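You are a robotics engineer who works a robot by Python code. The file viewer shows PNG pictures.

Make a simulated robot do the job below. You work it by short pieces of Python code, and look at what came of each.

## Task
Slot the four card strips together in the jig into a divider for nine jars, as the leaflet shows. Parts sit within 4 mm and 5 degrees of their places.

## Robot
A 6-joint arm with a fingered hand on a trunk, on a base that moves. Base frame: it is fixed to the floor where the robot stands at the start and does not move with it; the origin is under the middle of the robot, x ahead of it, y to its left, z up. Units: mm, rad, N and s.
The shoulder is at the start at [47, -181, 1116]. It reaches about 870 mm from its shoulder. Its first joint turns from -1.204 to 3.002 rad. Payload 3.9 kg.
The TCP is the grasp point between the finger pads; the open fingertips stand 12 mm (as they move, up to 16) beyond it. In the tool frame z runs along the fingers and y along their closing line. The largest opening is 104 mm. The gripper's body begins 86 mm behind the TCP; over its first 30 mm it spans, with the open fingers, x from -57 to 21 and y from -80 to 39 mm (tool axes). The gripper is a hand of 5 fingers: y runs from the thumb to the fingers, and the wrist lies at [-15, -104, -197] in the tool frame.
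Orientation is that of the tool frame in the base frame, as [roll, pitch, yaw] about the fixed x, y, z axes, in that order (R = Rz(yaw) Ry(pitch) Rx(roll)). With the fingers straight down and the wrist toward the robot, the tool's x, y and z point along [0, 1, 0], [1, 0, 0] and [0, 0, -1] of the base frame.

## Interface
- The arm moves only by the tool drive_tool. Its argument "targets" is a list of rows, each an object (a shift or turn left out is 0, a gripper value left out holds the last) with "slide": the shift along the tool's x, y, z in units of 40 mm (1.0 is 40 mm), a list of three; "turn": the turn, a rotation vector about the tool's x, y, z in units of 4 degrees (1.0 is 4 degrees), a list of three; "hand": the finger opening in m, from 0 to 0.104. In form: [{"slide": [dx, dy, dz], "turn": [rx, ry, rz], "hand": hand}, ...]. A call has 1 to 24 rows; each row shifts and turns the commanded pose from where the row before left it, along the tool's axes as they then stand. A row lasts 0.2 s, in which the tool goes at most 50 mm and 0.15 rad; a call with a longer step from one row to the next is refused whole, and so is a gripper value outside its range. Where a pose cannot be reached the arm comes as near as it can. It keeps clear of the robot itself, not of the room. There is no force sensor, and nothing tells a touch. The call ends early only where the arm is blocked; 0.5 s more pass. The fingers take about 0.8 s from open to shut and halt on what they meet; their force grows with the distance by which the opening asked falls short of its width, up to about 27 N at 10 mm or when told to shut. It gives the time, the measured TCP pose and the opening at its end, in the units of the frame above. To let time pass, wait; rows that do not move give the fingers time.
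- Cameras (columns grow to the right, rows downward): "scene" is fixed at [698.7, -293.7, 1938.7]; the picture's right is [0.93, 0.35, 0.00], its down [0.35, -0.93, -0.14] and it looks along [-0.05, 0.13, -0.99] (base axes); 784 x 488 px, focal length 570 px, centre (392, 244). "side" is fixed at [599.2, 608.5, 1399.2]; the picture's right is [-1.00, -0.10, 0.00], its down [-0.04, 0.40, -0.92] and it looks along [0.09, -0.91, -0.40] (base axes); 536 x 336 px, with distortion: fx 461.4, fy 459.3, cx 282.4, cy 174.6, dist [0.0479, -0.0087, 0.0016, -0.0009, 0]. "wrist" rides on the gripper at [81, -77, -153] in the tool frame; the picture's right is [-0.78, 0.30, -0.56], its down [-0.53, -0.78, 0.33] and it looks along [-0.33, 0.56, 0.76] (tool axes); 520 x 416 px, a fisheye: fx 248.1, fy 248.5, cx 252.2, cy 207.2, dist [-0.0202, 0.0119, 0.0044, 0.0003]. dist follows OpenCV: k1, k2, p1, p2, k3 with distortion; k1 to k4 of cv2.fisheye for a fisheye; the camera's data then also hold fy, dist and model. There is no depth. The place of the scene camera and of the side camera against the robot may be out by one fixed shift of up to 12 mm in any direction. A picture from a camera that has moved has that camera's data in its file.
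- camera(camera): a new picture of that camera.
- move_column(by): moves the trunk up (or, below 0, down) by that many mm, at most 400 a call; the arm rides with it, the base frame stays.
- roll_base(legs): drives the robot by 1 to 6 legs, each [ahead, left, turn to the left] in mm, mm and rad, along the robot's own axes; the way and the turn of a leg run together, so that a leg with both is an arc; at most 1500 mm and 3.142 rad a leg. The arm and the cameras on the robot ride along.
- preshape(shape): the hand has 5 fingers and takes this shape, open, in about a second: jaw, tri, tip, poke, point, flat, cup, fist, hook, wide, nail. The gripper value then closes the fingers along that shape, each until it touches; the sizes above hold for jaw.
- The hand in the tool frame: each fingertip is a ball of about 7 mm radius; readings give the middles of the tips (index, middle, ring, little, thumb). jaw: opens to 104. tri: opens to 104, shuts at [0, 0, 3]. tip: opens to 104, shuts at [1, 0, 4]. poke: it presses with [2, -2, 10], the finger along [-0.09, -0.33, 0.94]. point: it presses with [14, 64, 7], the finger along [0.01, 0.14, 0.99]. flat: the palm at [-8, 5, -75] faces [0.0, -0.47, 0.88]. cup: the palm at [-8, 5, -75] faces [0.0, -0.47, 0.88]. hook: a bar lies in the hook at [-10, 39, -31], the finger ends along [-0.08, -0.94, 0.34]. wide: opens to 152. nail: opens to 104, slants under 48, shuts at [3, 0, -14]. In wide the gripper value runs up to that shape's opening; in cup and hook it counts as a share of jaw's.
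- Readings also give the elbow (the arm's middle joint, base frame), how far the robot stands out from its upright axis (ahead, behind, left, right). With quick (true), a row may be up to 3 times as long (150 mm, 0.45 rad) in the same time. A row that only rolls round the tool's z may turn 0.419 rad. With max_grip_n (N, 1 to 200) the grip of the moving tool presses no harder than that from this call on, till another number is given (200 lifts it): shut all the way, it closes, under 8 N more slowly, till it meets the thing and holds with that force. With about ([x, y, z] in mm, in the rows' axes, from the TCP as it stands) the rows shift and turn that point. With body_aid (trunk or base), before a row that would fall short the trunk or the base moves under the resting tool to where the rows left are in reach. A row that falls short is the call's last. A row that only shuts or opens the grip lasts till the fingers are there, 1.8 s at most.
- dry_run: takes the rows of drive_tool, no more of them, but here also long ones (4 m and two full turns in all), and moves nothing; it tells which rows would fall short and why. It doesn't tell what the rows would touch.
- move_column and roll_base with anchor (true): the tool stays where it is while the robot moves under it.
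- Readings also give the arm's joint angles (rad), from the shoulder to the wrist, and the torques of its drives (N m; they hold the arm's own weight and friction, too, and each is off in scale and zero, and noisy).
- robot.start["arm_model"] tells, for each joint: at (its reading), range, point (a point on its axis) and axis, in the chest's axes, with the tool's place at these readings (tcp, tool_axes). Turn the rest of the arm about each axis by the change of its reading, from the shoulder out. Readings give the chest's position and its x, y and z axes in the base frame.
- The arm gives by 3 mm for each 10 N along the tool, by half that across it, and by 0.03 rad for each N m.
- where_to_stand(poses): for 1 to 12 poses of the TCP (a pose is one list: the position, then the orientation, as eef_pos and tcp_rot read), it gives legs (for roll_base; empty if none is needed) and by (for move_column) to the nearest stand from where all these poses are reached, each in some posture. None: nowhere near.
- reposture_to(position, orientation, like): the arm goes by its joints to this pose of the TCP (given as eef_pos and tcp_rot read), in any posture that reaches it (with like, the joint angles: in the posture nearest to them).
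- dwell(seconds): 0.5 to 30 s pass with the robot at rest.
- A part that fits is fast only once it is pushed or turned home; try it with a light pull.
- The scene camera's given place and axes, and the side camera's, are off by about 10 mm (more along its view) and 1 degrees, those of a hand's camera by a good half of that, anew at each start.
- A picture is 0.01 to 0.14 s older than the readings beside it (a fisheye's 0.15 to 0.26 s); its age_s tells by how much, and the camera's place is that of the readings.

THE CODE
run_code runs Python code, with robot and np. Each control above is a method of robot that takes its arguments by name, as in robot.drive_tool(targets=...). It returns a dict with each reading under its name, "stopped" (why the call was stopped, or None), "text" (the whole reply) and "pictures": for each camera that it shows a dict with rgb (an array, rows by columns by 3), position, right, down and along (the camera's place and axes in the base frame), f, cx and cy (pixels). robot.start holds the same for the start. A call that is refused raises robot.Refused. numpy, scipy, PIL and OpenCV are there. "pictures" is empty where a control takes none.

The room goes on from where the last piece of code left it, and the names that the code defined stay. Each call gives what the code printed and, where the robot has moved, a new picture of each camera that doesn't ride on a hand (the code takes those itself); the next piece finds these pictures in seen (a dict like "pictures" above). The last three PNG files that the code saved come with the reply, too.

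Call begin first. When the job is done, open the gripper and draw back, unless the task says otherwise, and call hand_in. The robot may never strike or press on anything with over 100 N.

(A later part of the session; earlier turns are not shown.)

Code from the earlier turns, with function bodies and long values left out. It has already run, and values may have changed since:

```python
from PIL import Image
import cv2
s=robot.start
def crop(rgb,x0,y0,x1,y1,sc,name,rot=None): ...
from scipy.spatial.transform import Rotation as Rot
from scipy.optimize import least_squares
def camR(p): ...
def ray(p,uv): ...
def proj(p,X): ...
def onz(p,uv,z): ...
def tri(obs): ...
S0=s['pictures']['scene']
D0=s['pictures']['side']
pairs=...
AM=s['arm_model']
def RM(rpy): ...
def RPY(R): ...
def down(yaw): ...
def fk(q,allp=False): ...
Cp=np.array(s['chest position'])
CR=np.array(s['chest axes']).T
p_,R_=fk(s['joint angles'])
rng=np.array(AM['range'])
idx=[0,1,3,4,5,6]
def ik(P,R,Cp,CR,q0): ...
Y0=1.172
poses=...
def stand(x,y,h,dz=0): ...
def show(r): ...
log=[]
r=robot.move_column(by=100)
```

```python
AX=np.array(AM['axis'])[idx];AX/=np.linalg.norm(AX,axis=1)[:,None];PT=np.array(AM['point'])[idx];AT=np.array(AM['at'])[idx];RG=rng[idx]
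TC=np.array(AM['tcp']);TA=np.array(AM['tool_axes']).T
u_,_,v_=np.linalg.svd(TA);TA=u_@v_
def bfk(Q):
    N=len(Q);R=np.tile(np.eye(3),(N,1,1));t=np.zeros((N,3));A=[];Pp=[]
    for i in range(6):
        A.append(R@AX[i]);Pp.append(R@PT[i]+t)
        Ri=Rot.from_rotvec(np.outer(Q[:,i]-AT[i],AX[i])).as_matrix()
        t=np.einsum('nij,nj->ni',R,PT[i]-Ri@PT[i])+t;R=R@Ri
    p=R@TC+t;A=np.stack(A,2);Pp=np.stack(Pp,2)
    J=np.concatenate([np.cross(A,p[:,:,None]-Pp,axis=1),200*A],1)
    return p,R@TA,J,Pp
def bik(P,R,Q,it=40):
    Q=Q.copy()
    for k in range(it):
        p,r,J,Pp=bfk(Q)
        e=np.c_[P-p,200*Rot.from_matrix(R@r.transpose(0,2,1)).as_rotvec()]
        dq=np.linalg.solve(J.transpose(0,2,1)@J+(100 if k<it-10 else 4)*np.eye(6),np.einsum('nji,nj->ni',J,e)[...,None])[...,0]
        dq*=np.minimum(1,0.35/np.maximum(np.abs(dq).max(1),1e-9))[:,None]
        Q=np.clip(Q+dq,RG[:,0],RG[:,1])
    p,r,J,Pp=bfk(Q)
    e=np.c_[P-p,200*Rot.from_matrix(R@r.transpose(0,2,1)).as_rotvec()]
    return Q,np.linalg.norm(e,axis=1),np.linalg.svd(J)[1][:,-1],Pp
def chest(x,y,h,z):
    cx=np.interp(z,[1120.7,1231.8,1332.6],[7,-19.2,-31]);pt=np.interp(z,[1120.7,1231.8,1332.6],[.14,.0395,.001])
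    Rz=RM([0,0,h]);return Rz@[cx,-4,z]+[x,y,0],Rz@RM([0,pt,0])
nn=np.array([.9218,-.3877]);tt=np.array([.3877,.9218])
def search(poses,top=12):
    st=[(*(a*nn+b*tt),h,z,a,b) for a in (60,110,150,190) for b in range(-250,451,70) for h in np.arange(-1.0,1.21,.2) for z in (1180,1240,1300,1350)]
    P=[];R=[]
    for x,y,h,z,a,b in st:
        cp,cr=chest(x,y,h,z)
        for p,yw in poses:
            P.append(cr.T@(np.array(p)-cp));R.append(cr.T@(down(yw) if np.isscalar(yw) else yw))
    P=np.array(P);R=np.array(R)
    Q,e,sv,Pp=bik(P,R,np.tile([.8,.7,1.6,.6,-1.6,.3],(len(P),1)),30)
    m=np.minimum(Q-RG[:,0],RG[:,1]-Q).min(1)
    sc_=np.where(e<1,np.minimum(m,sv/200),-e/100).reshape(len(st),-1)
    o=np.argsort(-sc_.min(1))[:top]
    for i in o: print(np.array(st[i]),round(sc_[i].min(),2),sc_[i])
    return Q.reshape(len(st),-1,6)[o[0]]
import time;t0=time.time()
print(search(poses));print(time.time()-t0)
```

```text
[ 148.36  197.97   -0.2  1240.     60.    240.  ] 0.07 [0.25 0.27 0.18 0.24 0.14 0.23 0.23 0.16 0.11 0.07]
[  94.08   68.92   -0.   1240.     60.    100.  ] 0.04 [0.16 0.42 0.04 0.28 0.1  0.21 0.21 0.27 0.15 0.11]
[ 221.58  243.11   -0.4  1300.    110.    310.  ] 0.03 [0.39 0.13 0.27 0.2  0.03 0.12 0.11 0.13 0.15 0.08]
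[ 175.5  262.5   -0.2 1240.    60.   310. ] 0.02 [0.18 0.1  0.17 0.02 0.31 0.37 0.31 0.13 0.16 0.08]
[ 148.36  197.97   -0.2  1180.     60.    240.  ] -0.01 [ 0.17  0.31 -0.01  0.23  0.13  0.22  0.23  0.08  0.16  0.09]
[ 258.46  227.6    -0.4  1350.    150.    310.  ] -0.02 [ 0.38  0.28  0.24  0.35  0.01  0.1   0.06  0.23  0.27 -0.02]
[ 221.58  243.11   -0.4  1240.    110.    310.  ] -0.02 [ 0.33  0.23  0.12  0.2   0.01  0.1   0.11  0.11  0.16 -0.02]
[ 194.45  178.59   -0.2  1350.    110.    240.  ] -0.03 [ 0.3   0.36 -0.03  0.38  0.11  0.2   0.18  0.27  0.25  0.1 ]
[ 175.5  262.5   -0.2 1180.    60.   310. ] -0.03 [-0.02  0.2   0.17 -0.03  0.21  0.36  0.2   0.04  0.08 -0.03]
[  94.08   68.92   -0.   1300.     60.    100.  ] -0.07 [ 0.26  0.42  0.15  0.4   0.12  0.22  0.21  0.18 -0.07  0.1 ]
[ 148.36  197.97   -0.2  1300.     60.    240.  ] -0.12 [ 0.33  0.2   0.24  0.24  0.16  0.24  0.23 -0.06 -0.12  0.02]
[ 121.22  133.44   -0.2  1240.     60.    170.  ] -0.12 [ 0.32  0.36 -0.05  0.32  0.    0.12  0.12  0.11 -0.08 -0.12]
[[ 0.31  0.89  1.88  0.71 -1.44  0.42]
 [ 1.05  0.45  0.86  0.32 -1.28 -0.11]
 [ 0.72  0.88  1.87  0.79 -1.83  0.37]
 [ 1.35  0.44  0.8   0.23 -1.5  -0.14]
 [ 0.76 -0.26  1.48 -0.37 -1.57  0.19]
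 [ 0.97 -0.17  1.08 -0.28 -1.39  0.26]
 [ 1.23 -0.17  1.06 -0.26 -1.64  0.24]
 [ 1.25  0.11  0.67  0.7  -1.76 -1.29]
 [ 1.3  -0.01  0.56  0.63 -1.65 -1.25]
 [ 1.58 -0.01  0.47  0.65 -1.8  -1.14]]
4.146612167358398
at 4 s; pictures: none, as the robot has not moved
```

```python
def tl(yw,deg): return down(yw)@Rot.from_rotvec([0,np.radians(deg),0]).as_matrix()
Y1=Y0+np.pi/2
def mk(tilt):
    return [([593,-367,985],Y0),([694,-410,985],Y0),([593,-367,1110],Y0),([694,-410,1110],Y0),([724,-71,985],Y0),([792,-99,985],Y0),([792,-99,1110],Y0),
     ([543,-346,985],tl(Y0,tilt)),([543,-346,1110],tl(Y0,tilt)),([644,-389,985],tl(Y0,tilt)),([744,-119,985],tl(Y1,tilt)),([772,-51,985],tl(Y1,tilt)),([772,-51,1110],tl(Y1,tilt))]
print(tl(Y1,-15)[:,2])
for t in (0,-15): print(t);print(search(mk(t),5))
print('rack');print(search(mk(0)[:4]+mk(0)[7:10],5))
print('jig');print(search(mk(0)[4:7]+mk(0)[10:],8))
```

```text
[ 0.24 -0.1  -0.97]
0
[ 148.36  197.97   -0.2  1240.     60.    240.  ] 0.1 [0.37 0.27 0.21 0.25 0.14 0.23 0.23 0.25 0.22 0.4  0.16 0.11 0.1 ]
[ 175.5  262.5   -0.2 1240.    60.   310. ] 0.08 [0.32 0.1  0.29 0.08 0.31 0.37 0.34 0.18 0.16 0.32 0.13 0.16 0.09]
[  94.08   68.92   -0.   1240.     60.    100.  ] 0.07 [0.29 0.42 0.07 0.31 0.1  0.21 0.21 0.16 0.13 0.39 0.27 0.15 0.14]
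[ 148.36  197.97   -0.2  1180.     60.    240.  ] 0.07 [0.32 0.31 0.07 0.25 0.13 0.22 0.23 0.17 0.07 0.38 0.08 0.16 0.09]
[ 194.45  178.59   -0.2  1350.    110.    240.  ] 0.05 [0.4  0.36 0.28 0.38 0.11 0.2  0.18 0.3  0.05 0.45 0.27 0.25 0.14]
[[ 0.57  0.67  1.61  0.55 -1.5   0.2 ]
 [ 1.05  0.45  0.86  0.32 -1.28 -0.11]
 [ 0.86  0.67  1.61  0.56 -1.79  0.16]
 [ 1.3   0.45  0.84  0.25 -1.48 -0.13]
 [ 0.76 -0.26  1.48 -0.37 -1.57  0.19]
 [ 0.97 -0.17  1.08 -0.28 -1.39  0.26]
 [ 1.19 -0.17  1.08 -0.26 -1.61  0.24]
 [ 0.31  0.89  1.88  0.71 -1.44  0.42]
 [ 0.65  0.9   1.89  0.8  -1.77  0.39]
 [ 0.79  0.54  1.29  0.43 -1.44  0.03]
 [ 1.25  0.11  0.67  0.7  -1.76 -1.29]
 [ 1.3  -0.01  0.56  0.63 -1.65 -1.25]
 [ 1.51 -0.01  0.54  0.65 -1.81 -1.14]]
-15
[ 148.36  197.97   -0.2  1300.     60.    240.  ] 0.16 [0.42 0.2  0.35 0.25 0.16 0.24 0.23 0.38 0.22 0.45 0.35 0.34 0.25]
[ 121.22  133.44   -0.   1350.     60.    170.  ] 0.15 [0.36 0.35 0.2  0.35 0.25 0.33 0.33 0.32 0.15 0.46 0.4  0.37 0.34]
[  94.08   68.92   -0.   1350.     60.    100.  ] 0.13 [0.43 0.41 0.31 0.41 0.13 0.23 0.22 0.41 0.15 0.5  0.37 0.28 0.34]
[ 194.45  178.59   -0.2  1350.    110.    240.  ] 0.11 [0.4  0.36 0.28 0.38 0.11 0.2  0.18 0.36 0.21 0.49 0.4  0.34 0.2 ]
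[ 121.22  133.44   -0.   1300.     60.    170.  ] 0.09 [0.27 0.37 0.16 0.34 0.24 0.33 0.33 0.23 0.09 0.43 0.42 0.42 0.24]
[[ 0.48  0.61  1.52  0.5  -1.36  0.16]
 [ 1.03  0.43  0.68  0.32 -1.09 -0.15]
 [ 0.7   0.66  1.6   0.55 -1.65  0.17]
 [ 1.17  0.44  0.82  0.27 -1.37 -0.12]
 [ 0.66 -0.24  1.39 -0.36 -1.41  0.22]
 [ 0.9  -0.16  0.96 -0.29 -1.23  0.3 ]
 [ 1.07 -0.17  1.06 -0.27 -1.49  0.25]
 [ 0.31  0.56  1.78  0.21 -1.47  0.16]
 [ 0.55  0.63  1.88  0.31 -1.79  0.13]
 [ 0.71  0.4   1.2   0.07 -1.28 -0.04]
 [ 0.92  0.11  1.07  0.68 -1.6  -1.38]
 [ 0.95 -0.03  0.99  0.56 -1.53 -1.34]
 [ 1.11 -0.03  1.1   0.57 -1.76 -1.19]]
rack
[ 231.32  163.08   -0.4  1350.    150.    240.  ] 0.28 [0.48 0.4  0.31 0.44 0.4  0.28 0.53]
[ 295.33  212.09   -0.6  1350.    190.    310.  ] 0.28 [0.52 0.3  0.32 0.38 0.45 0.28 0.48]
[ 258.46  227.6    -0.4  1350.    150.    310.  ] 0.25 [0.46 0.28 0.37 0.35 0.38 0.25 0.44]
[  12.66 -124.66   -0.   1350.     60.   -110.  ] 0.23 [0.33 0.36 0.32 0.42 0.25 0.23 0.39]
[ 121.22  133.44   -0.2  1350.     60.    170.  ] 0.23 [0.5  0.23 0.38 0.32 0.44 0.32 0.45]
[[ 0.37  0.36  1.66  0.36 -1.37  0.03]
 [ 0.77  0.24  1.04  0.26 -1.18 -0.13]
 [ 0.56  0.42  1.8   0.43 -1.69  0.1 ]
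 [ 0.9   0.26  1.21  0.26 -1.48 -0.09]
 [ 0.18  0.47  1.88  0.42 -1.39  0.14]
 [ 0.38  0.58  2.04  0.57 -1.7   0.26]
 [ 0.56  0.29  1.38  0.3  -1.31 -0.06]]
jig
[  68.48 -224.08    0.8  1350.    150.   -180.  ] 0.34 [0.46 0.39 0.34 0.42 0.35 0.38]
[  95.62 -159.55    0.6  1350.    150.   -110.  ] 0.32 [0.32 0.45 0.34 0.46 0.4  0.35]
[  78.22 -304.11    0.8  1300.    190.   -250.  ] 0.32 [0.35 0.32 0.34 0.46 0.33 0.35]
[  58.75 -144.04    0.6  1300.    110.   -110.  ] 0.32 [0.4  0.42 0.33 0.41 0.33 0.32]
[  66.94    4.39    0.6  1350.     60.     30.  ] 0.31 [0.45 0.47 0.32 0.31 0.32 0.33]
[ 121.22  133.44    0.4  1350.     60.    170.  ] 0.3 [0.44 0.48 0.31 0.3  0.33 0.31]
[  85.89  -79.52    0.6  1350.    110.    -40.  ] 0.3 [0.45 0.49 0.3  0.39 0.39 0.34]
[  39.8   -60.13    0.6  1300.     60.    -40.  ] 0.29 [0.4  0.43 0.33 0.34 0.29 0.31]
[[ 0.62  0.08  1.21 -0.51 -1.55  1.1 ]
 [ 0.75  0.2   0.96 -0.42 -1.41  1.09]
 [ 0.89  0.22  1.13 -0.41 -1.67  0.93]
 [ 0.48  0.58  1.42  0.82 -1.33 -0.44]
 [ 0.74  0.4   1.08  0.65 -1.3  -0.57]
 [ 0.87  0.44  1.25  0.65 -1.57 -0.44]]
at 4 s; pictures: none, as the robot has not moved
```

```python
r=robot.roll_base(legs=[[121,133,0],[0,0,-0.15]]);print(r['text'])
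cp=np.array(r['chest position']);cr=np.array(r['chest axes']).T
for P in ([600,-300,1180],[580,-340,1150],[640,-300,1150]):
    print(ik(P,down(Y0),cp,cr,[.6,.5,0,1.7,.5,-1.6,.1]))
```

```text
t: 6.5
eef_pos: [333.8, -289.1, 1437.5]
tcp_rot: [3.139, -0.004, 1.423]
finger_gap: 103.7
shape: jaw
fingertips: [[6.8, 58.2, 3.1], [-11.0, 58.7, 3.9], [-28.6, 58.9, 0.0], [-42.8, 56.9, -19.2], [0.7, -58.9, 2.7]]
joint angles: [0.792, 2.147, 0.0, 2.147, 2.138, -1.398, 0.482]
joint torques: [1.35, 6.63, -0.11, -3.63, -0.93, 0.75, 0.03]
elbow: [-44.3, -306.0, 1480.6]
trunk travel left (down, up): [-435.0, 22.0]
robot x, y, heading: [120.6, 130.5, -0.149]
stands out: [349.0, 306.0, 284.0, 544.0]
chest position: [89.4, 133.9, 1331.9]
chest axes: [[0.9889, -0.1487, -0.0007], [0.1487, 0.9889, 0.0034], [0.0002, -0.0035, 1.0]]
(array([ 0.77,  0.36,  0.  ,  1.8 ,  0.22, -1.93,  0.23]), np.float64(4.91007639660361e-13), np.float64(73.5820093134703))
(array([ 0.65,  0.54,  0.  ,  1.82,  0.4 , -1.82,  0.3 ]), np.float64(1.216618866243696e-13), np.float64(67.2050261306455))
(array([ 0.8 ,  0.29,  0.  ,  1.62,  0.14, -1.79,  0.18]), np.float64(3.8688672655271495e-13), np.float64(90.27703754539402))
at 6 s; pictures: scene, side
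```

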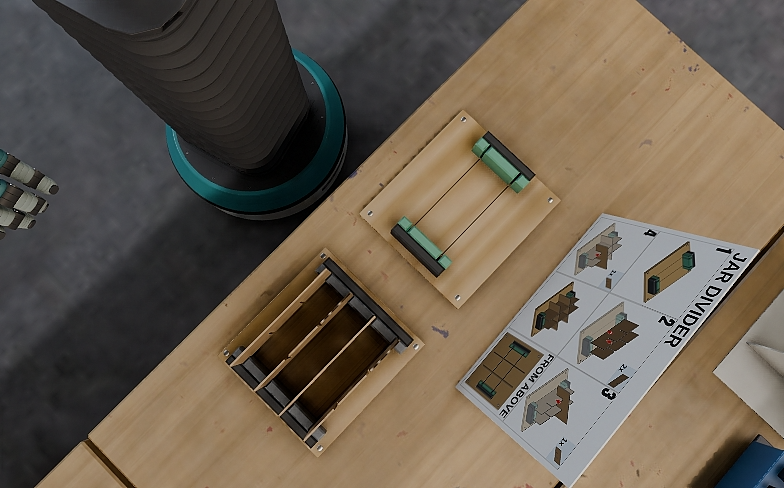

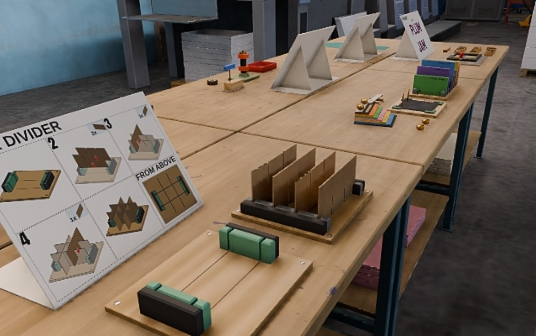

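```python
r=robot.reposture_to(position=[600,-320,1170],orientation=[float(np.pi),0,Y0],like=[.75,.4,0,1.75,.25,-1.88,.23]);print(r['text'])
W=[]
def snap(cam='wrist'):
    r=robot.camera(camera=cam);p=dict(r['pictures'][cam])
    p['r']={k:v for k,v in r.items() if k not in('pictures','text')}
    return p
w=snap();print({k:v for k,v in w.items() if k!='rgb'})
def save(p,name='a.png',sc=2.5,box=None):
    rgb=p['rgb'];box=box or (0,0,rgb.shape[1],rgb.shape[0]);crop(rgb,*box,sc,name)
save(w)
```

```text
t: 10.8
eef_pos: [600.7, -321.3, 1171.5]
tcp_rot: [-3.14, 0.0, 1.172]
finger_gap: 103.7
shape: jaw
fingertips: [[6.8, 58.2, 3.1], [-11.0, 58.7, 3.9], [-28.6, 58.9, 0.0], [-42.8, 56.9, -19.2], [0.7, -58.9, 2.7]]
joint angles: [-0.539, 2.45, 0.0, 1.923, 1.232, -0.391, 1.452]
joint torques: [13.3, 6.86, 0.08, -3.44, -0.34, 0.22, 0.0]
elbow: [226.8, -277.7, 1535.3]
trunk travel left (down, up): [-435.0, 22.0]
robot x, y, heading: [120.6, 130.5, -0.149]
stands out: [615.0, 306.0, 284.0, 471.0]
chest position: [92.0, 134.0, 1332.5]
chest axes: [[0.9889, -0.1486, -0.0027], [0.1486, 0.9889, 0.0034], [0.0022, -0.0037, 1.0]]
{'position': array([ 560. , -217.2, 1322.5]), 'right': array([-0.03, -0.83,  0.56]), 'down': array([-0.92, -0.19, -0.33]), 'along': array([ 0.38, -0.52, -0.76]), 'f': 248.1, 'cx': 252.2, 'cy': 207.2, 'fy': 248.5, 'dist': array([-0.02,  0.01,  0.  ,  0.  ]), 'model': 'fisheye', 'age_s': 0.203, 'r': {'stopped': None, 'taken': ''}}
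at 11 s; pictures: scene, side, a.png
```

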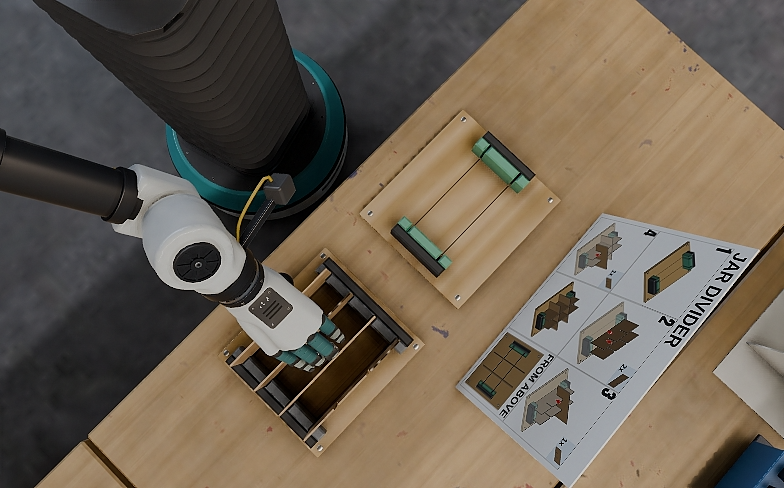

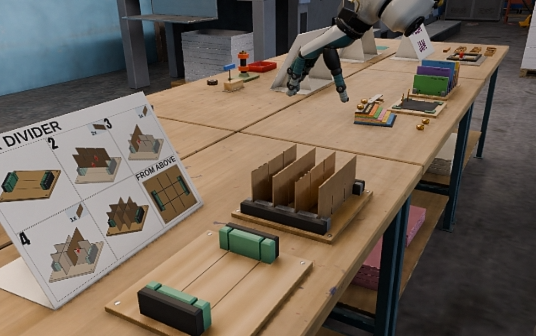

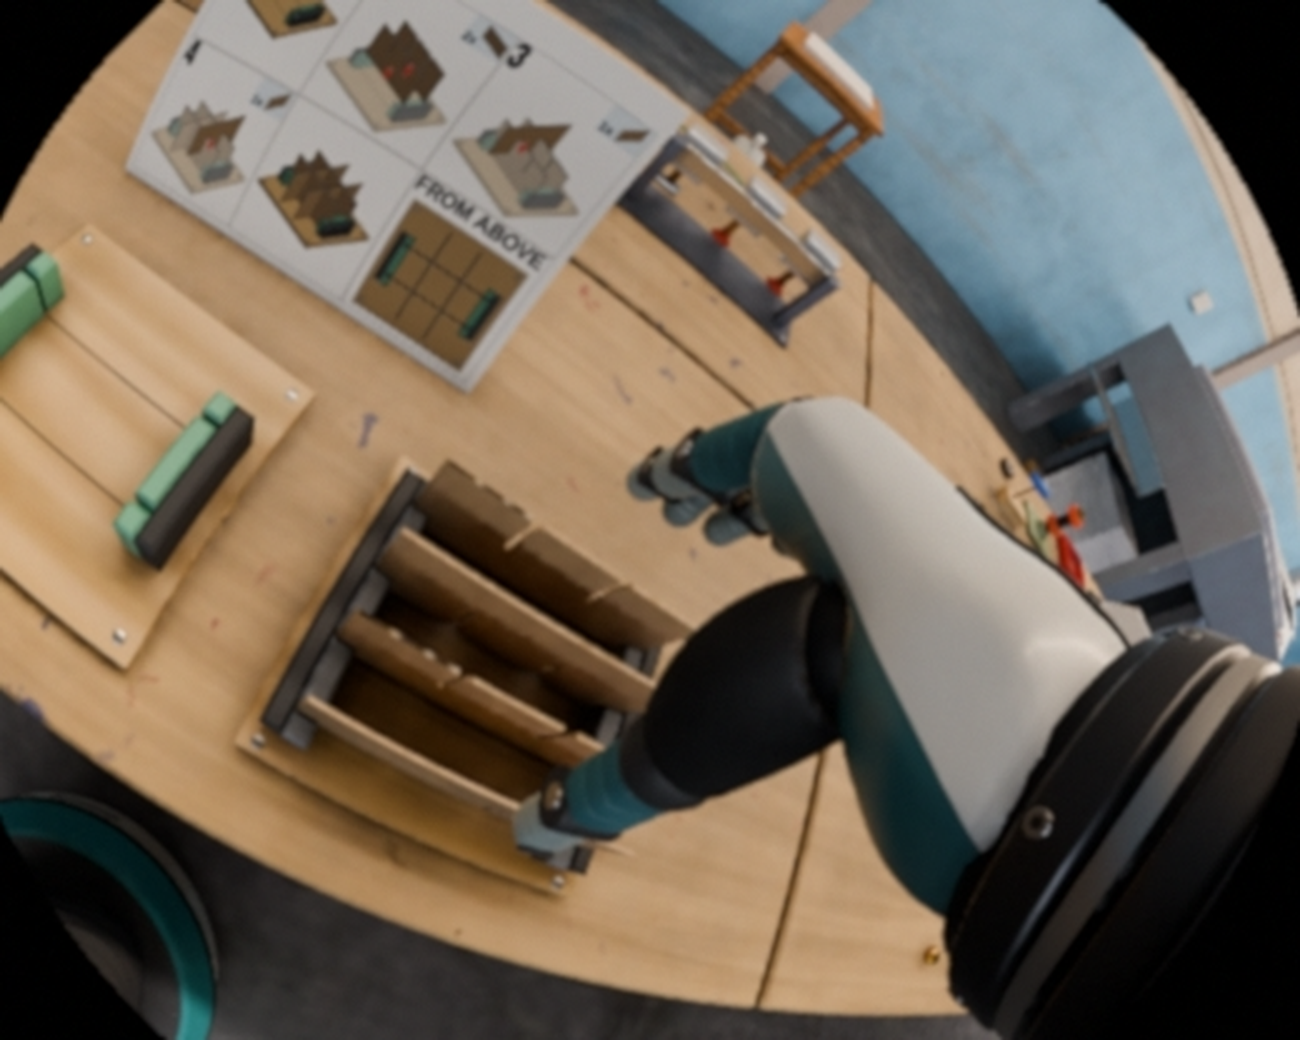

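```python
cp=np.array(r['chest position']);cr=np.array(r['chest axes']).T
def allsol(P,R,cp,cr,n=60):
    g=np.random.default_rng(0);Q0=g.uniform(RG[:,0],RG[:,1],(n,6))
    Q,e,sv,_=bik(np.tile(cr.T@(np.array(P)-cp),(n,1)),np.tile(cr.T@R,(n,1,1)),Q0,60)
    out=[]
    for q,ee,v in zip(Q,e,sv):
        if ee<.5 and not any(np.abs(q-o[0]).max()<.05 for o in out): out.append((q,v))
    return out
for P in ([600,-320,1170],[500,-350,1170],[450,-400,1170],[400,-450,1200],[550,-450,1200]):
    so=allsol(P,down(Y0),cp,cr);print(P)
    for q,v in so: print('  ',q,round(v))
    hi=[q for q,v in so if q[1]>1.5 and q[3]>0 and q[4]<0.2];lo=[q for q,v in so if q[1]<1.5 and q[4]<0 and abs(q[3])<1.5]
    if hi and lo:
        Q=np.linspace(hi[0],lo[0],11);p=bfk(Q)[0]@cr.T+cp;print('   dev',np.linalg.norm(p-P,axis=1).max(),(p[:,2]-P[2]).min())
def search2(poses,top=6):
    st=[(*(a*nn+b*tt),h,z,a,b) for a in (60,110,150,190) for b in range(-250,451,70) for h in np.arange(-0.6,1.61,.2) for z in (1180,1240,1300,1350)]
    P=[];R=[]
    for x,y,h,z,a,b in st:
        cp,cr=chest(x,y,h,z)
        for p,yw in poses:
            P.append(cr.T@(np.array(p)-cp));R.append(cr.T@(down(yw) if np.isscalar(yw) else yw))
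    P=np.array(P);R=np.array(R)
    Q,e,sv,Pp=bik(P,R,np.tile([-.5,2.3,1.8,1.4,-.6,1.2],(len(P),1)),30)
    m=np.minimum(Q-RG[:,0],RG[:,1]-Q).min(1)
    sc_=np.where(e<1,np.minimum(m,sv/200),-e/100).reshape(len(st),-1)
    o=np.argsort(-sc_.min(1))[:top]
    for i in o: print(np.array(st[i]),round(sc_[i].min(),2),sc_[i])
    return Q.reshape(len(st),-1,6)[o[0]]
print(search2(mk(0)))
```

```text
[600, -320, 1170]
   [ 0.76  0.76  1.59 -2.53  1.71 -2.95] 81
   [ 0.74  0.43  1.78  0.29 -1.88  0.24] 73
   [-0.59  2.43  1.52 -1.02  0.4  -2.66] 41
   [-0.55  2.44  1.92  1.22 -0.39  1.45] 34
   dev 209.70429548859877 -17.934673316789485
[500, -350, 1170]
   [ 0.37  1.32  1.78 -2.02  1.39 -2.71] 33
   [ 0.28  1.17  2.14  0.92 -1.55  0.73] 18
   [-0.15  1.93  1.76 -1.6   0.79 -2.54] 41
   [-0.05  1.66  2.16  1.09 -1.08  1.  ] 21
   dev 10.381176031351114 -0.019421765000060986
[450, -400, 1170]
[400, -450, 1200]
[550, -450, 1200]
   [ 0.74  0.85  1.63  0.71 -1.71  0.22] 54
   [-0.38  2.16  1.7   1.68 -0.54  0.68] 31
   dev 104.62708083572915 -15.204936757087125
[ 349.61  341.15   -0.4  1240.    190.    450.  ] -1.15 [ 0.06 -0.6   0.11 -1.15 -0.04 -0.58 -0.82 -0.35 -0.26 -0.3  -0.25 -0.71 -0.65]
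[ 322.47  276.62   -0.4  1240.    190.    380.  ] -1.26 [ 0.12  0.1   0.13 -0.61 -0.78 -1.26 -1.22 -0.51 -0.4  -0.08 -0.69 -1.24 -1.12]
[ 258.46  227.6    -0.2  1300.    150.    310.  ] -1.32 [ 0.13 -0.01 -0.41  0.07 -0.89 -1.27 -1.13 -1.32 -1.24  0.09 -0.47 -1.14 -0.88]
[ 248.72  307.64   -0.2  1240.    110.    380.  ] -1.33 [ 0.12 -1.33  0.13 -0.71 -0.12 -0.62 -1.06 -0.89 -0.8  -0.26 -0.03 -0.6  -0.54]
[ 148.36  197.97    0.   1300.     60.    240.  ] -1.42 [ 0.17 -0.14 -0.31  0.09 -0.92 -1.35 -1.42 -1.26 -1.26  0.1  -1.12 -1.42 -0.84]
[ 285.6   292.13   -0.2  1350.    150.    380.  ] -1.44 [ 0.04 -1.41 -0.44 -0.7  -0.2  -0.63 -0.43 -0.91 -1.44 -0.15 -1.14 -1.11 -0.37]
[[-0.7   2.18  1.41  2.62 -0.32 -0.45]
 [-1.15  2.33  0.75  0.45  0.62  1.98]
 [-0.35  2.14  1.46  2.28 -0.6  -0.16]
 [-1.05  2.55  0.5   2.86 -0.94 -0.65]
 [-0.72  2.57  2.08  0.23 -0.37  2.37]
 [-0.84  2.57  1.75  0.1  -0.14  2.64]
 [-0.54  2.57  1.94  1.2  -0.1   1.67]
 [-0.33  1.73  1.73  1.55 -0.55  0.23]
 [ 0.14  1.68  1.72  1.6  -1.02  0.17]
 [-0.8   2.2   1.52  1.54 -0.07  0.65]
 [-1.07  2.57  1.2   0.4   1.11  0.89]
 [-1.02  2.57  1.39  0.52  0.96  0.88]
 [-0.79  2.57  1.35  0.4   1.14  1.09]]
at 11 s; pictures: none, as the robot has not moved
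```

```python
cur={}
def upd(r):
    cur['P']=np.array(r['eef_pos'],float);cur['R']=RM(r['tcp_rot']);cur['r']=r;return r
upd(r)
def rows_to(P,R,step=25,astep=0.07,hand=None,P0=None,R0=None,n=None):
    P0=cur['P'] if P0 is None else P0;R0=cur['R'] if R0 is None else R0
    P=np.array(P,float);rv=Rot.from_matrix(R0.T@R).as_rotvec()
    n=n or max(1,int(np.ceil(max(np.linalg.norm(P-P0)/step,np.linalg.norm(rv)/astep))))
    rows=[];Rk=R0
    for k in range(n):
        row={'slide':[float(v) for v in Rk.T@(P-P0)/n/40],'turn':[float(v) for v in np.degrees(rv)/n/4]}
        if hand is not None: row['hand']=hand
        rows.append(row);Rk=Rk@Rot.from_rotvec(rv/n).as_matrix()
    return rows
def go(P,R=None,step=25,astep=0.07,hand=None,q=False,**kw):
    R=cur['R'] if R is None else R
    rows=rows_to(P,R,step,astep,hand)
    for i in range(0,len(rows),24):
        r=upd(robot.drive_tool(targets=rows[i:i+24],**kw))
        if r['stopped']: print('STOPPED',r['stopped']);break
    if not q: show(r)
    return r
P=[530,-370,1170]
so=allsol(P,down(Y0),cp,cr);print(so)
r=go(P,down(Y0));print(r['text'])
lo=[q for q,v in so if q[1]<1.4 and q[4]<0 and abs(q[3])<1.5][0]
r=upd(robot.reposture_to(position=P,orientation=[float(np.pi),0,Y0],like=[float(v) for v in np.insert(lo,2,0)]));print(r['text'])
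```

```text
[(array([ 0.53,  1.13,  1.64, -2.17,  1.51, -2.86]), np.float64(53.28281081950238)), (array([ 0.49,  0.89,  1.97,  0.74, -1.73,  0.49]), np.float64(41.84428304834957)), (array([-0.34,  2.09,  1.61, -1.37,  0.61, -2.66]), np.float64(48.90386916787114)), (array([-0.27,  1.98,  2.02,  1.2 , -0.73,  1.09]), np.float64(49.289294859827045))]
t 12.7 stop None pos [528.8, -370.6, 1169.1] rot [-3.14, 0.0, 1.172] gap 103.7 q [-0.272, 1.991, 0.0, 2.037, 1.189, -0.73, 1.11]
t: 12.7
eef_pos: [528.8, -370.6, 1169.1]
tcp_rot: [-3.14, 0.0, 1.172]
finger_gap: 103.7
shape: jaw
fingertips: [[6.8, 58.2, 3.1], [-11.0, 58.7, 3.9], [-28.6, 58.9, 0.0], [-42.8, 56.9, -19.2], [0.7, -58.9, 2.7]]
joint angles: [-0.272, 1.991, 0.0, 2.037, 1.189, -0.73, 1.11]
joint torques: [9.3, 11.83, 0.08, -1.57, -0.78, 0.59, 0.1]
elbow: [123.3, -356.1, 1456.1]
joints allow a turn about the tool's z of: [1.047, -0.349]
trunk travel left (down, up): [-435.0, 22.0]
robot x, y, heading: [120.6, 130.5, -0.149]
stands out: [552.0, 306.0, 284.0, 566.0]
chest position: [91.2, 133.2, 1332.4]
chest axes: [[0.9889, -0.1486, -0.0021], [0.1487, 0.9889, 0.0041], [0.0015, -0.0044, 1.0]]
t: 15.7
eef_pos: [529.8, -371.0, 1169.9]
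tcp_rot: [3.138, -0.004, 1.167]
finger_gap: 103.7
shape: jaw
fingertips: [[6.8, 58.2, 3.1], [-11.0, 58.7, 3.9], [-28.6, 58.9, 0.0], [-42.8, 56.9, -19.2], [0.7, -58.9, 2.7]]
joint angles: [0.503, 0.869, 0.0, 1.977, 0.723, -1.749, 0.49]
joint torques: [11.98, 8.82, 0.18, 4.31, -0.75, 0.73, 0.0]
elbow: [197.6, -316.2, 1159.5]
trunk travel left (down, up): [-435.0, 22.0]
robot x, y, heading: [120.6, 130.5, -0.149]
stands out: [553.0, 306.0, 284.0, 515.0]
chest position: [92.7, 133.5, 1332.8]
chest axes: [[0.9889, -0.1486, -0.0027], [0.1486, 0.9889, 0.0035], [0.0021, -0.0039, 1.0]]
at 16 s; pictures: scene, side
```

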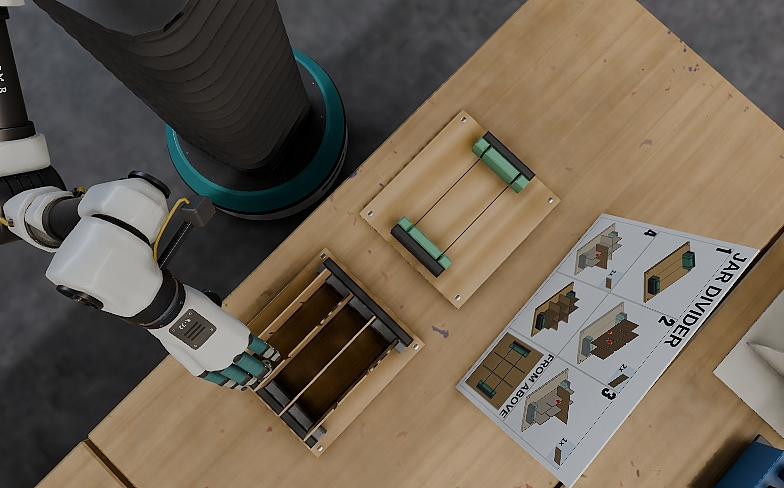

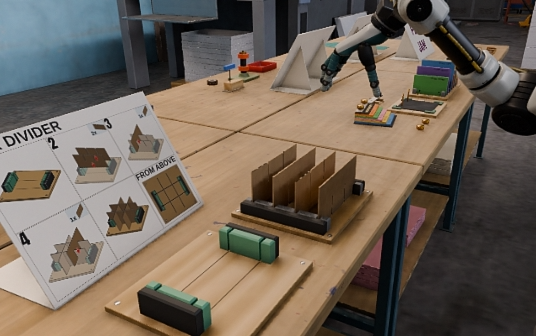

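```python
def chk(P,R,r=None):
    r=r or cur['r'];cp=np.array(r['chest position']);cr=np.array(r['chest axes']).T
    q=np.array(r['joint angles'])[idx][None];P0,R0=cur['P'],cur['R'];rv=Rot.from_matrix(R0.T@R).as_rotvec();worst=9;we=0;ws=999
    for f in np.linspace(0.2,1,5):
        q,e,sv,_=bik((cr.T@(P0+(np.array(P)-P0)*f-cp))[None],(cr.T@R0@Rot.from_rotvec(rv*f).as_matrix())[None],q,25)
        worst=min(worst,np.minimum(q-RG[:,0],RG[:,1]-q).min());we=max(we,e[0]);ws=min(ws,sv[0])
    return we<1 and worst>0.03 and ws>15,q[0],round(we,1),round(worst,2),round(ws)
def look(tag=None,store=True):
    r=upd(robot.dwell(seconds=0.5));w=snap();w['P']=cur['P'].copy();w['R']=cur['R'].copy();w['r']={k:v for k,v in r.items() if k not in('pictures','text')};w['tag']=tag
    if store: W.append(w)
    return w
def ori(yw,ax=0,ay=0): return down(yw)@Rot.from_rotvec(np.radians([ax,ay,0])).as_matrix()
look()
views=[([600,-400,1090],ori(Y0)),([660,-430,1080],ori(Y0+.5)),([640,-380,1100],ori(Y0-.4)),([680,-290,1120],ori(Y0,12,0)),([690,-260,1110],ori(Y0+.7)),([720,-180,1100],ori(Y0+1.2,0,-10)),([740,-160,1080],ori(Y0+.2))]
for P,R in views:
    c=chk(P,R);print(P,c)
    if c[0]:
        r=go(P,R)
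        if r['stopped']:break
        look()
def sheet(ws,name='a.png',cols=3,sc=1.2):
    ims=[cv2.resize(w['rgb'],None,fx=sc,fy=sc,interpolation=cv2.INTER_CUBIC) for w in ws]
    while len(ims)%cols: ims.append(np.zeros_like(ims[0]))
    Image.fromarray(np.vstack([np.hstack(ims[i:i+cols]) for i in range(0,len(ims),cols)])).save(name)
sheet(W)
```

```text
[600, -400, 1090] (np.True_, array([ 0.6 ,  0.6 ,  1.58,  0.45, -1.55,  0.21]), np.float64(0.0), np.float64(0.3), 49)
t 18.4 stop None pos [601.1, -397.9, 1090.0] rot [-3.135, 0.006, 1.177] gap 103.7 q [0.616, 0.586, 0.0, 1.588, 0.433, -1.574, 0.201]
[660, -430, 1080] (np.True_, array([ 0.97,  0.55,  0.96,  0.67, -1.43, -0.54]), np.float64(0.0), np.float64(0.48), 53)
t 20.9 stop None pos [660.2, -429.9, 1079.1] rot [3.138, -0.003, 1.672] gap 103.7 q [0.967, 0.552, 0.0, 0.988, 0.674, -1.443, -0.52]
[640, -380, 1100] (np.True_, array([ 0.77,  0.35,  1.4 , -0.03, -1.62,  0.47]), np.float64(0.0), np.float64(0.39), 70)
t 24.5 stop None pos [640.3, -380.6, 1100.2] rot [3.139, -0.001, 0.77] gap 103.7 q [0.778, 0.342, 0.0, 1.403, -0.04, -1.62, 0.464]
[680, -290, 1120] (np.True_, array([ 0.99,  0.2 ,  1.21,  0.07, -1.76,  0.13]), np.float64(0.0), np.float64(0.24), 87)
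t 27.1 stop None pos [681.8, -290.2, 1121.1] rot [-2.926, 0.003, 1.173] gap 103.7 q [0.997, 0.192, 0.0, 1.197, 0.054, -1.77, 0.131]
[690, -260, 1110] (np.True_, array([ 0.88,  0.3 ,  1.37,  0.56, -1.67, -0.4 ]), np.float64(0.0), np.float64(0.26), 89)
t 30.3 stop None pos [689.9, -260.1, 1109.6] rot [3.137, 0.0, 1.869] gap 103.7 q [0.874, 0.291, 0.0, 1.386, 0.548, -1.674, -0.393]
[720, -180, 1100] (np.True_, array([ 0.92,  0.13,  1.31,  0.55, -1.7 , -0.87]), np.float64(0.0), np.float64(0.31), 92)
t 33.2 stop None pos [719.8, -179.2, 1098.3] rot [-3.137, 0.17, 2.372] gap 103.7 q [0.918, 0.124, 0.0, 1.316, 0.539, -1.709, -0.866]
[740, -160, 1080] (np.True_, array([ 0.85, -0.08,  1.29, -0.1 , -1.5 ,  0.06]), np.float64(0.0), np.float64(0.32), 98)
t 37.2 stop None pos [739.0, -160.4, 1080.4] rot [3.138, -0.001, 1.375] gap 103.7 q [0.845, -0.084, 0.0, 1.306, -0.112, -1.499, 0.061]
at 38 s; pictures: scene, side, a.png
```

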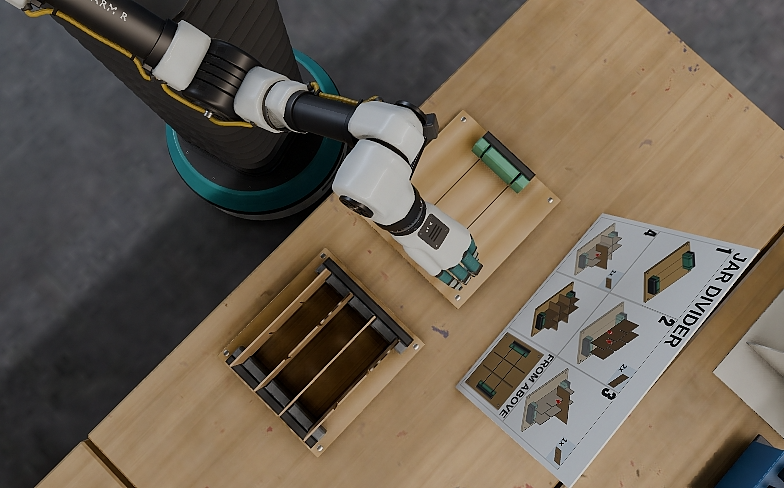

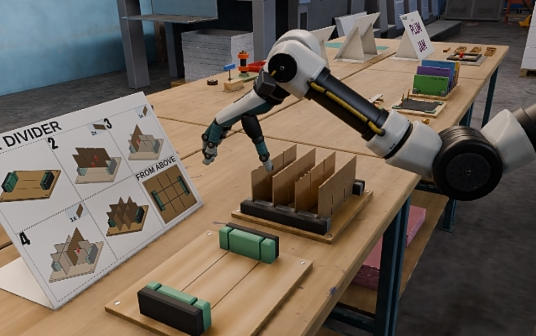

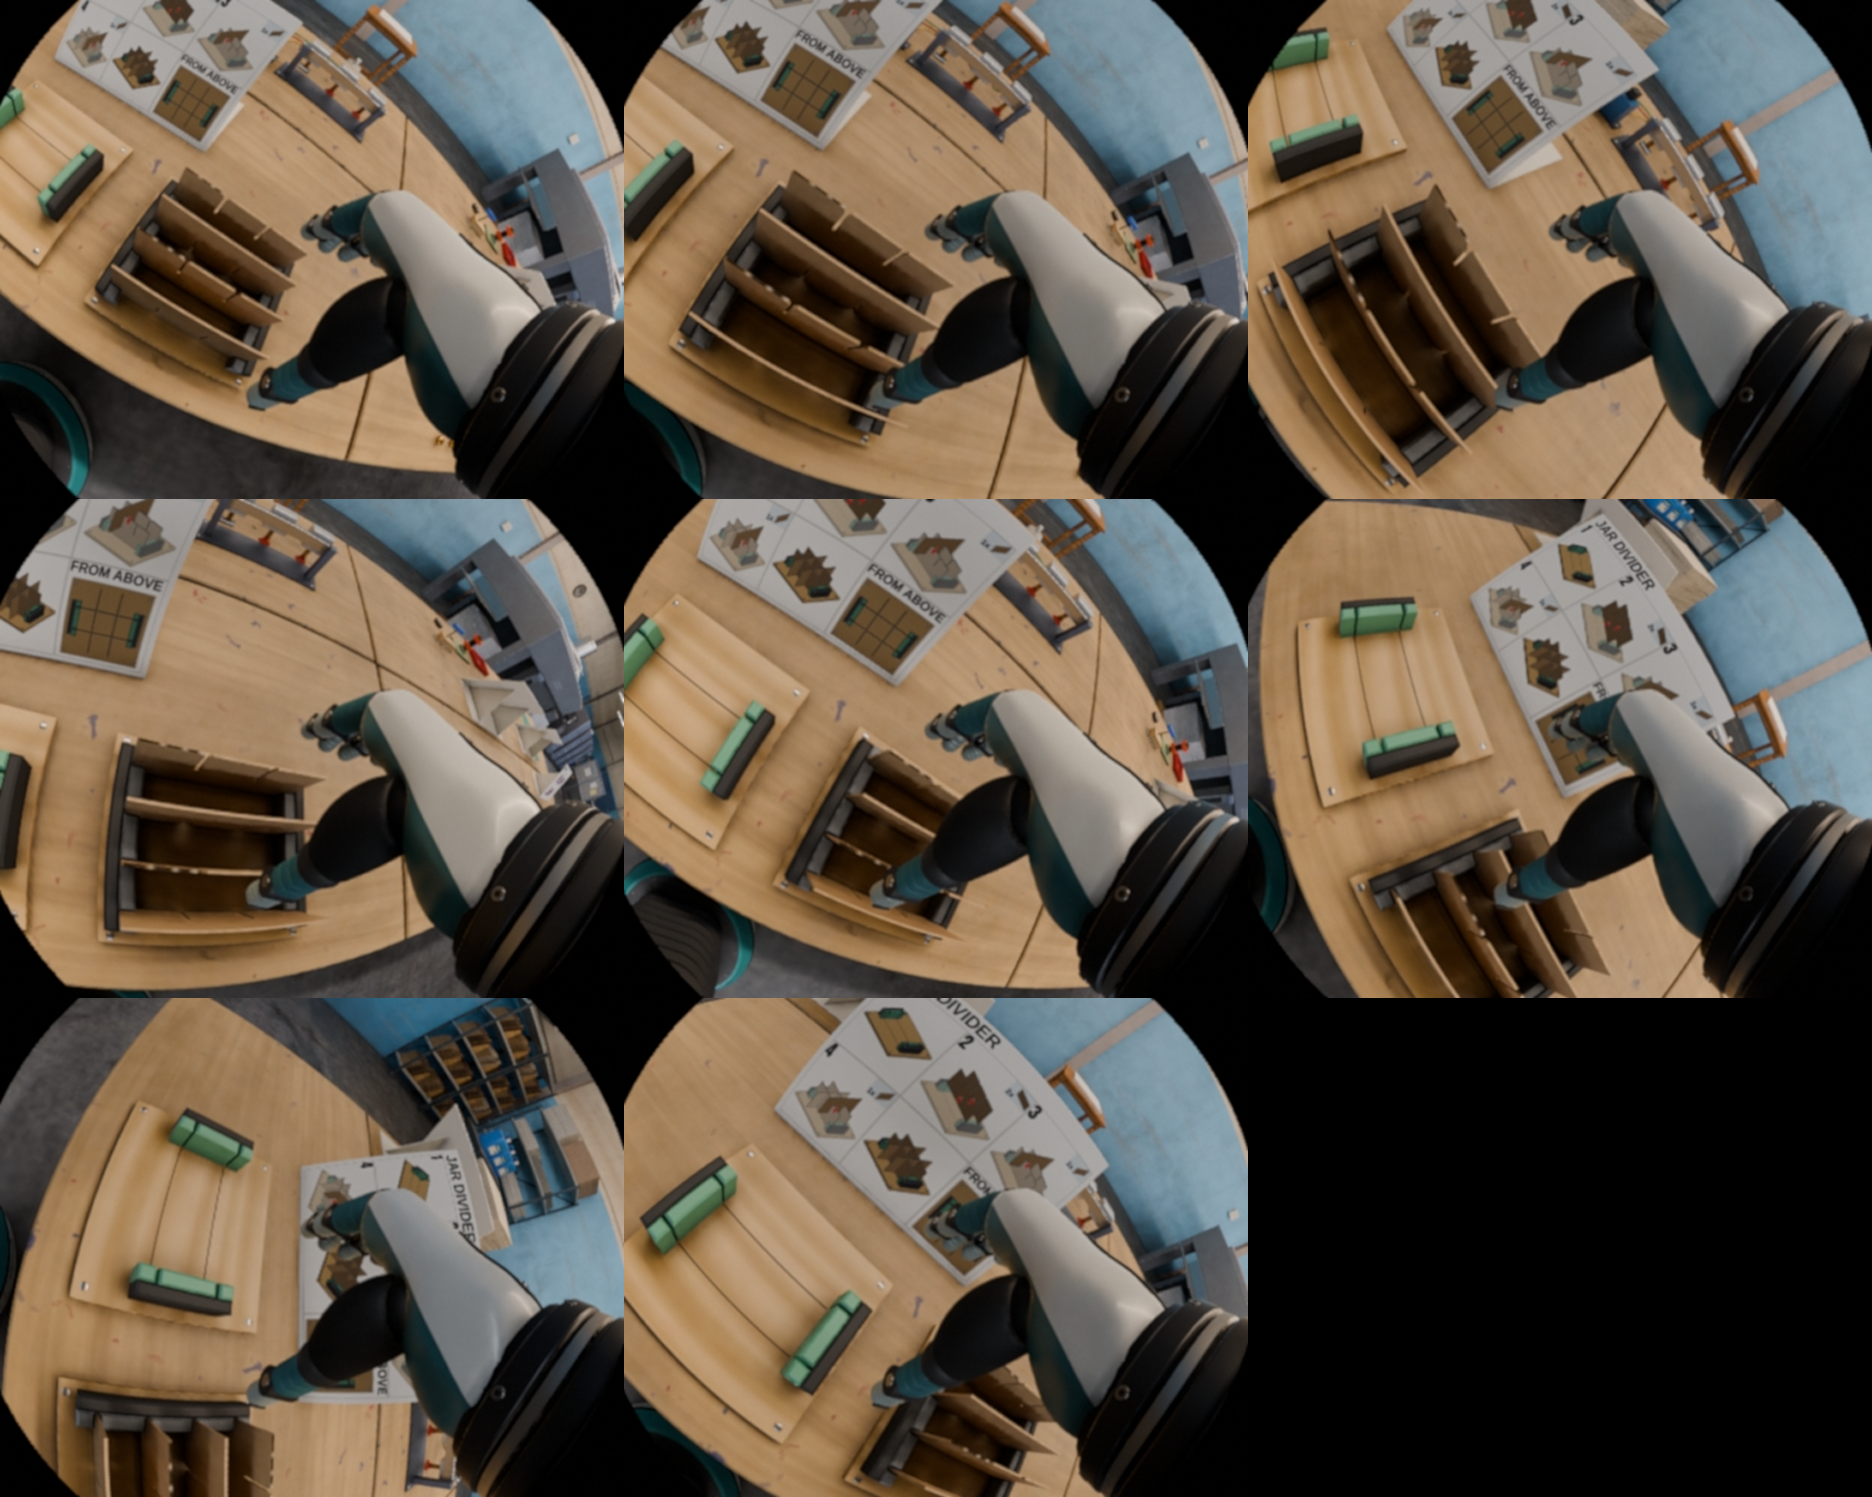

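```python
r=upd(robot.roll_base(legs=[[0,0,0.5]],anchor=True));print(r['text'])
look()
views=[([745,-90,1040],ori(Y0)),([770,-100,1030],ori(Y0+.7)),([760,-70,1100],ori(Y1)),([790,-30,1040],ori(Y1)),([760,-20,1090],ori(Y0+.8,-8,8)),([720,-20,1080],ori(Y0))]
for P,R in views:
    c=chk(P,R);print(P,c)
    if c[0]:
        r=go(P,R)
        if r['stopped']:break
        look()
sheet(W[8:])
```

```text
t: 42.4
eef_pos: [738.5, -160.2, 1080.5]
tcp_rot: [3.138, 0.002, 1.375]
finger_gap: 103.7
shape: jaw
fingertips: [[6.8, 58.2, 3.1], [-11.0, 58.7, 3.9], [-28.6, 58.9, 0.0], [-42.8, 56.9, -19.2], [0.7, -58.9, 2.7]]
joint angles: [0.309, 0.833, 0.0, 1.857, 0.48, -1.569, 0.67]
joint torques: [11.25, 9.81, 0.1, 5.92, -0.99, 0.64, 0.0]
elbow: [368.1, -229.6, 1130.2]
trunk travel left (down, up): [-435.0, 22.0]
robot x, y, heading: [122.6, 130.5, 0.35]
stands out: [543.0, 308.0, 284.0, 564.0]
chest position: [96.3, 121.0, 1331.4]
chest axes: [[0.939, 0.344, -0.0024], [-0.344, 0.939, 0.0038], [0.0035, -0.0027, 1.0]]
[745, -90, 1040] (np.True_, array([ 0.43,  0.42,  1.74,  0.  , -1.67,  0.67]), np.float64(0.0), np.float64(0.34), 58)
t 44.2 stop None pos [746.4, -87.9, 1039.0] rot [3.139, -0.001, 1.17] gap 103.7 q [0.436, 0.407, 0.0, 1.742, -0.021, -1.676, 0.665]
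[770, -100, 1030] (np.True_, array([ 0.41,  0.68,  1.65,  0.64, -1.4 ,  0.1 ]), np.float64(0.0), np.float64(0.4), 76)
t 47.5 stop None pos [768.3, -102.1, 1030.0] rot [-3.137, 0.0, 1.87] gap 103.7 q [0.407, 0.674, 0.0, 1.669, 0.627, -1.412, 0.105]
[760, -70, 1100] (np.True_, array([ 0.73,  0.71,  1.43,  1.15, -1.74, -0.73]), np.float64(0.0), np.float64(0.26), 67)
t 51.0 stop None pos [758.2, -68.9, 1100.3] rot [3.141, -0.003, 2.748] gap 103.7 q [0.733, 0.7, 0.0, 1.45, 1.148, -1.756, -0.714]
[790, -30, 1040] (np.True_, array([ 0.78,  0.53,  1.23,  0.96, -1.65, -0.86]), np.float64(0.0), np.float64(0.27), 68)
t 52.8 stop None pos [789.9, -31.3, 1039.6] rot [-3.139, 0.003, 2.742] gap 103.7 q [0.771, 0.532, 0.0, 1.255, 0.951, -1.655, -0.845]
[760, -20, 1090] (np.True_, array([ 0.43,  0.65,  1.83,  0.75, -1.41,  0.19]), np.float64(0.0), np.float64(0.42), 73)
t 56.3 stop None pos [760.0, -20.0, 1090.2] rot [2.997, -0.144, 1.987] gap 103.7 q [0.443, 0.637, 0.0, 1.834, 0.744, -1.419, 0.192]
[720, -20, 1080] (np.True_, array([ 0.53,  0.18,  1.82, -0.25, -1.83,  0.57]), np.float64(0.0), np.float64(0.17), 73)
t 59.6 stop None pos [720.1, -20.5, 1078.8] rot [3.141, 0.002, 1.172] gap 103.7 q [0.536, 0.178, 0.0, 1.819, -0.257, -1.838, 0.562]
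at 60 s; pictures: scene, side, a.png
```

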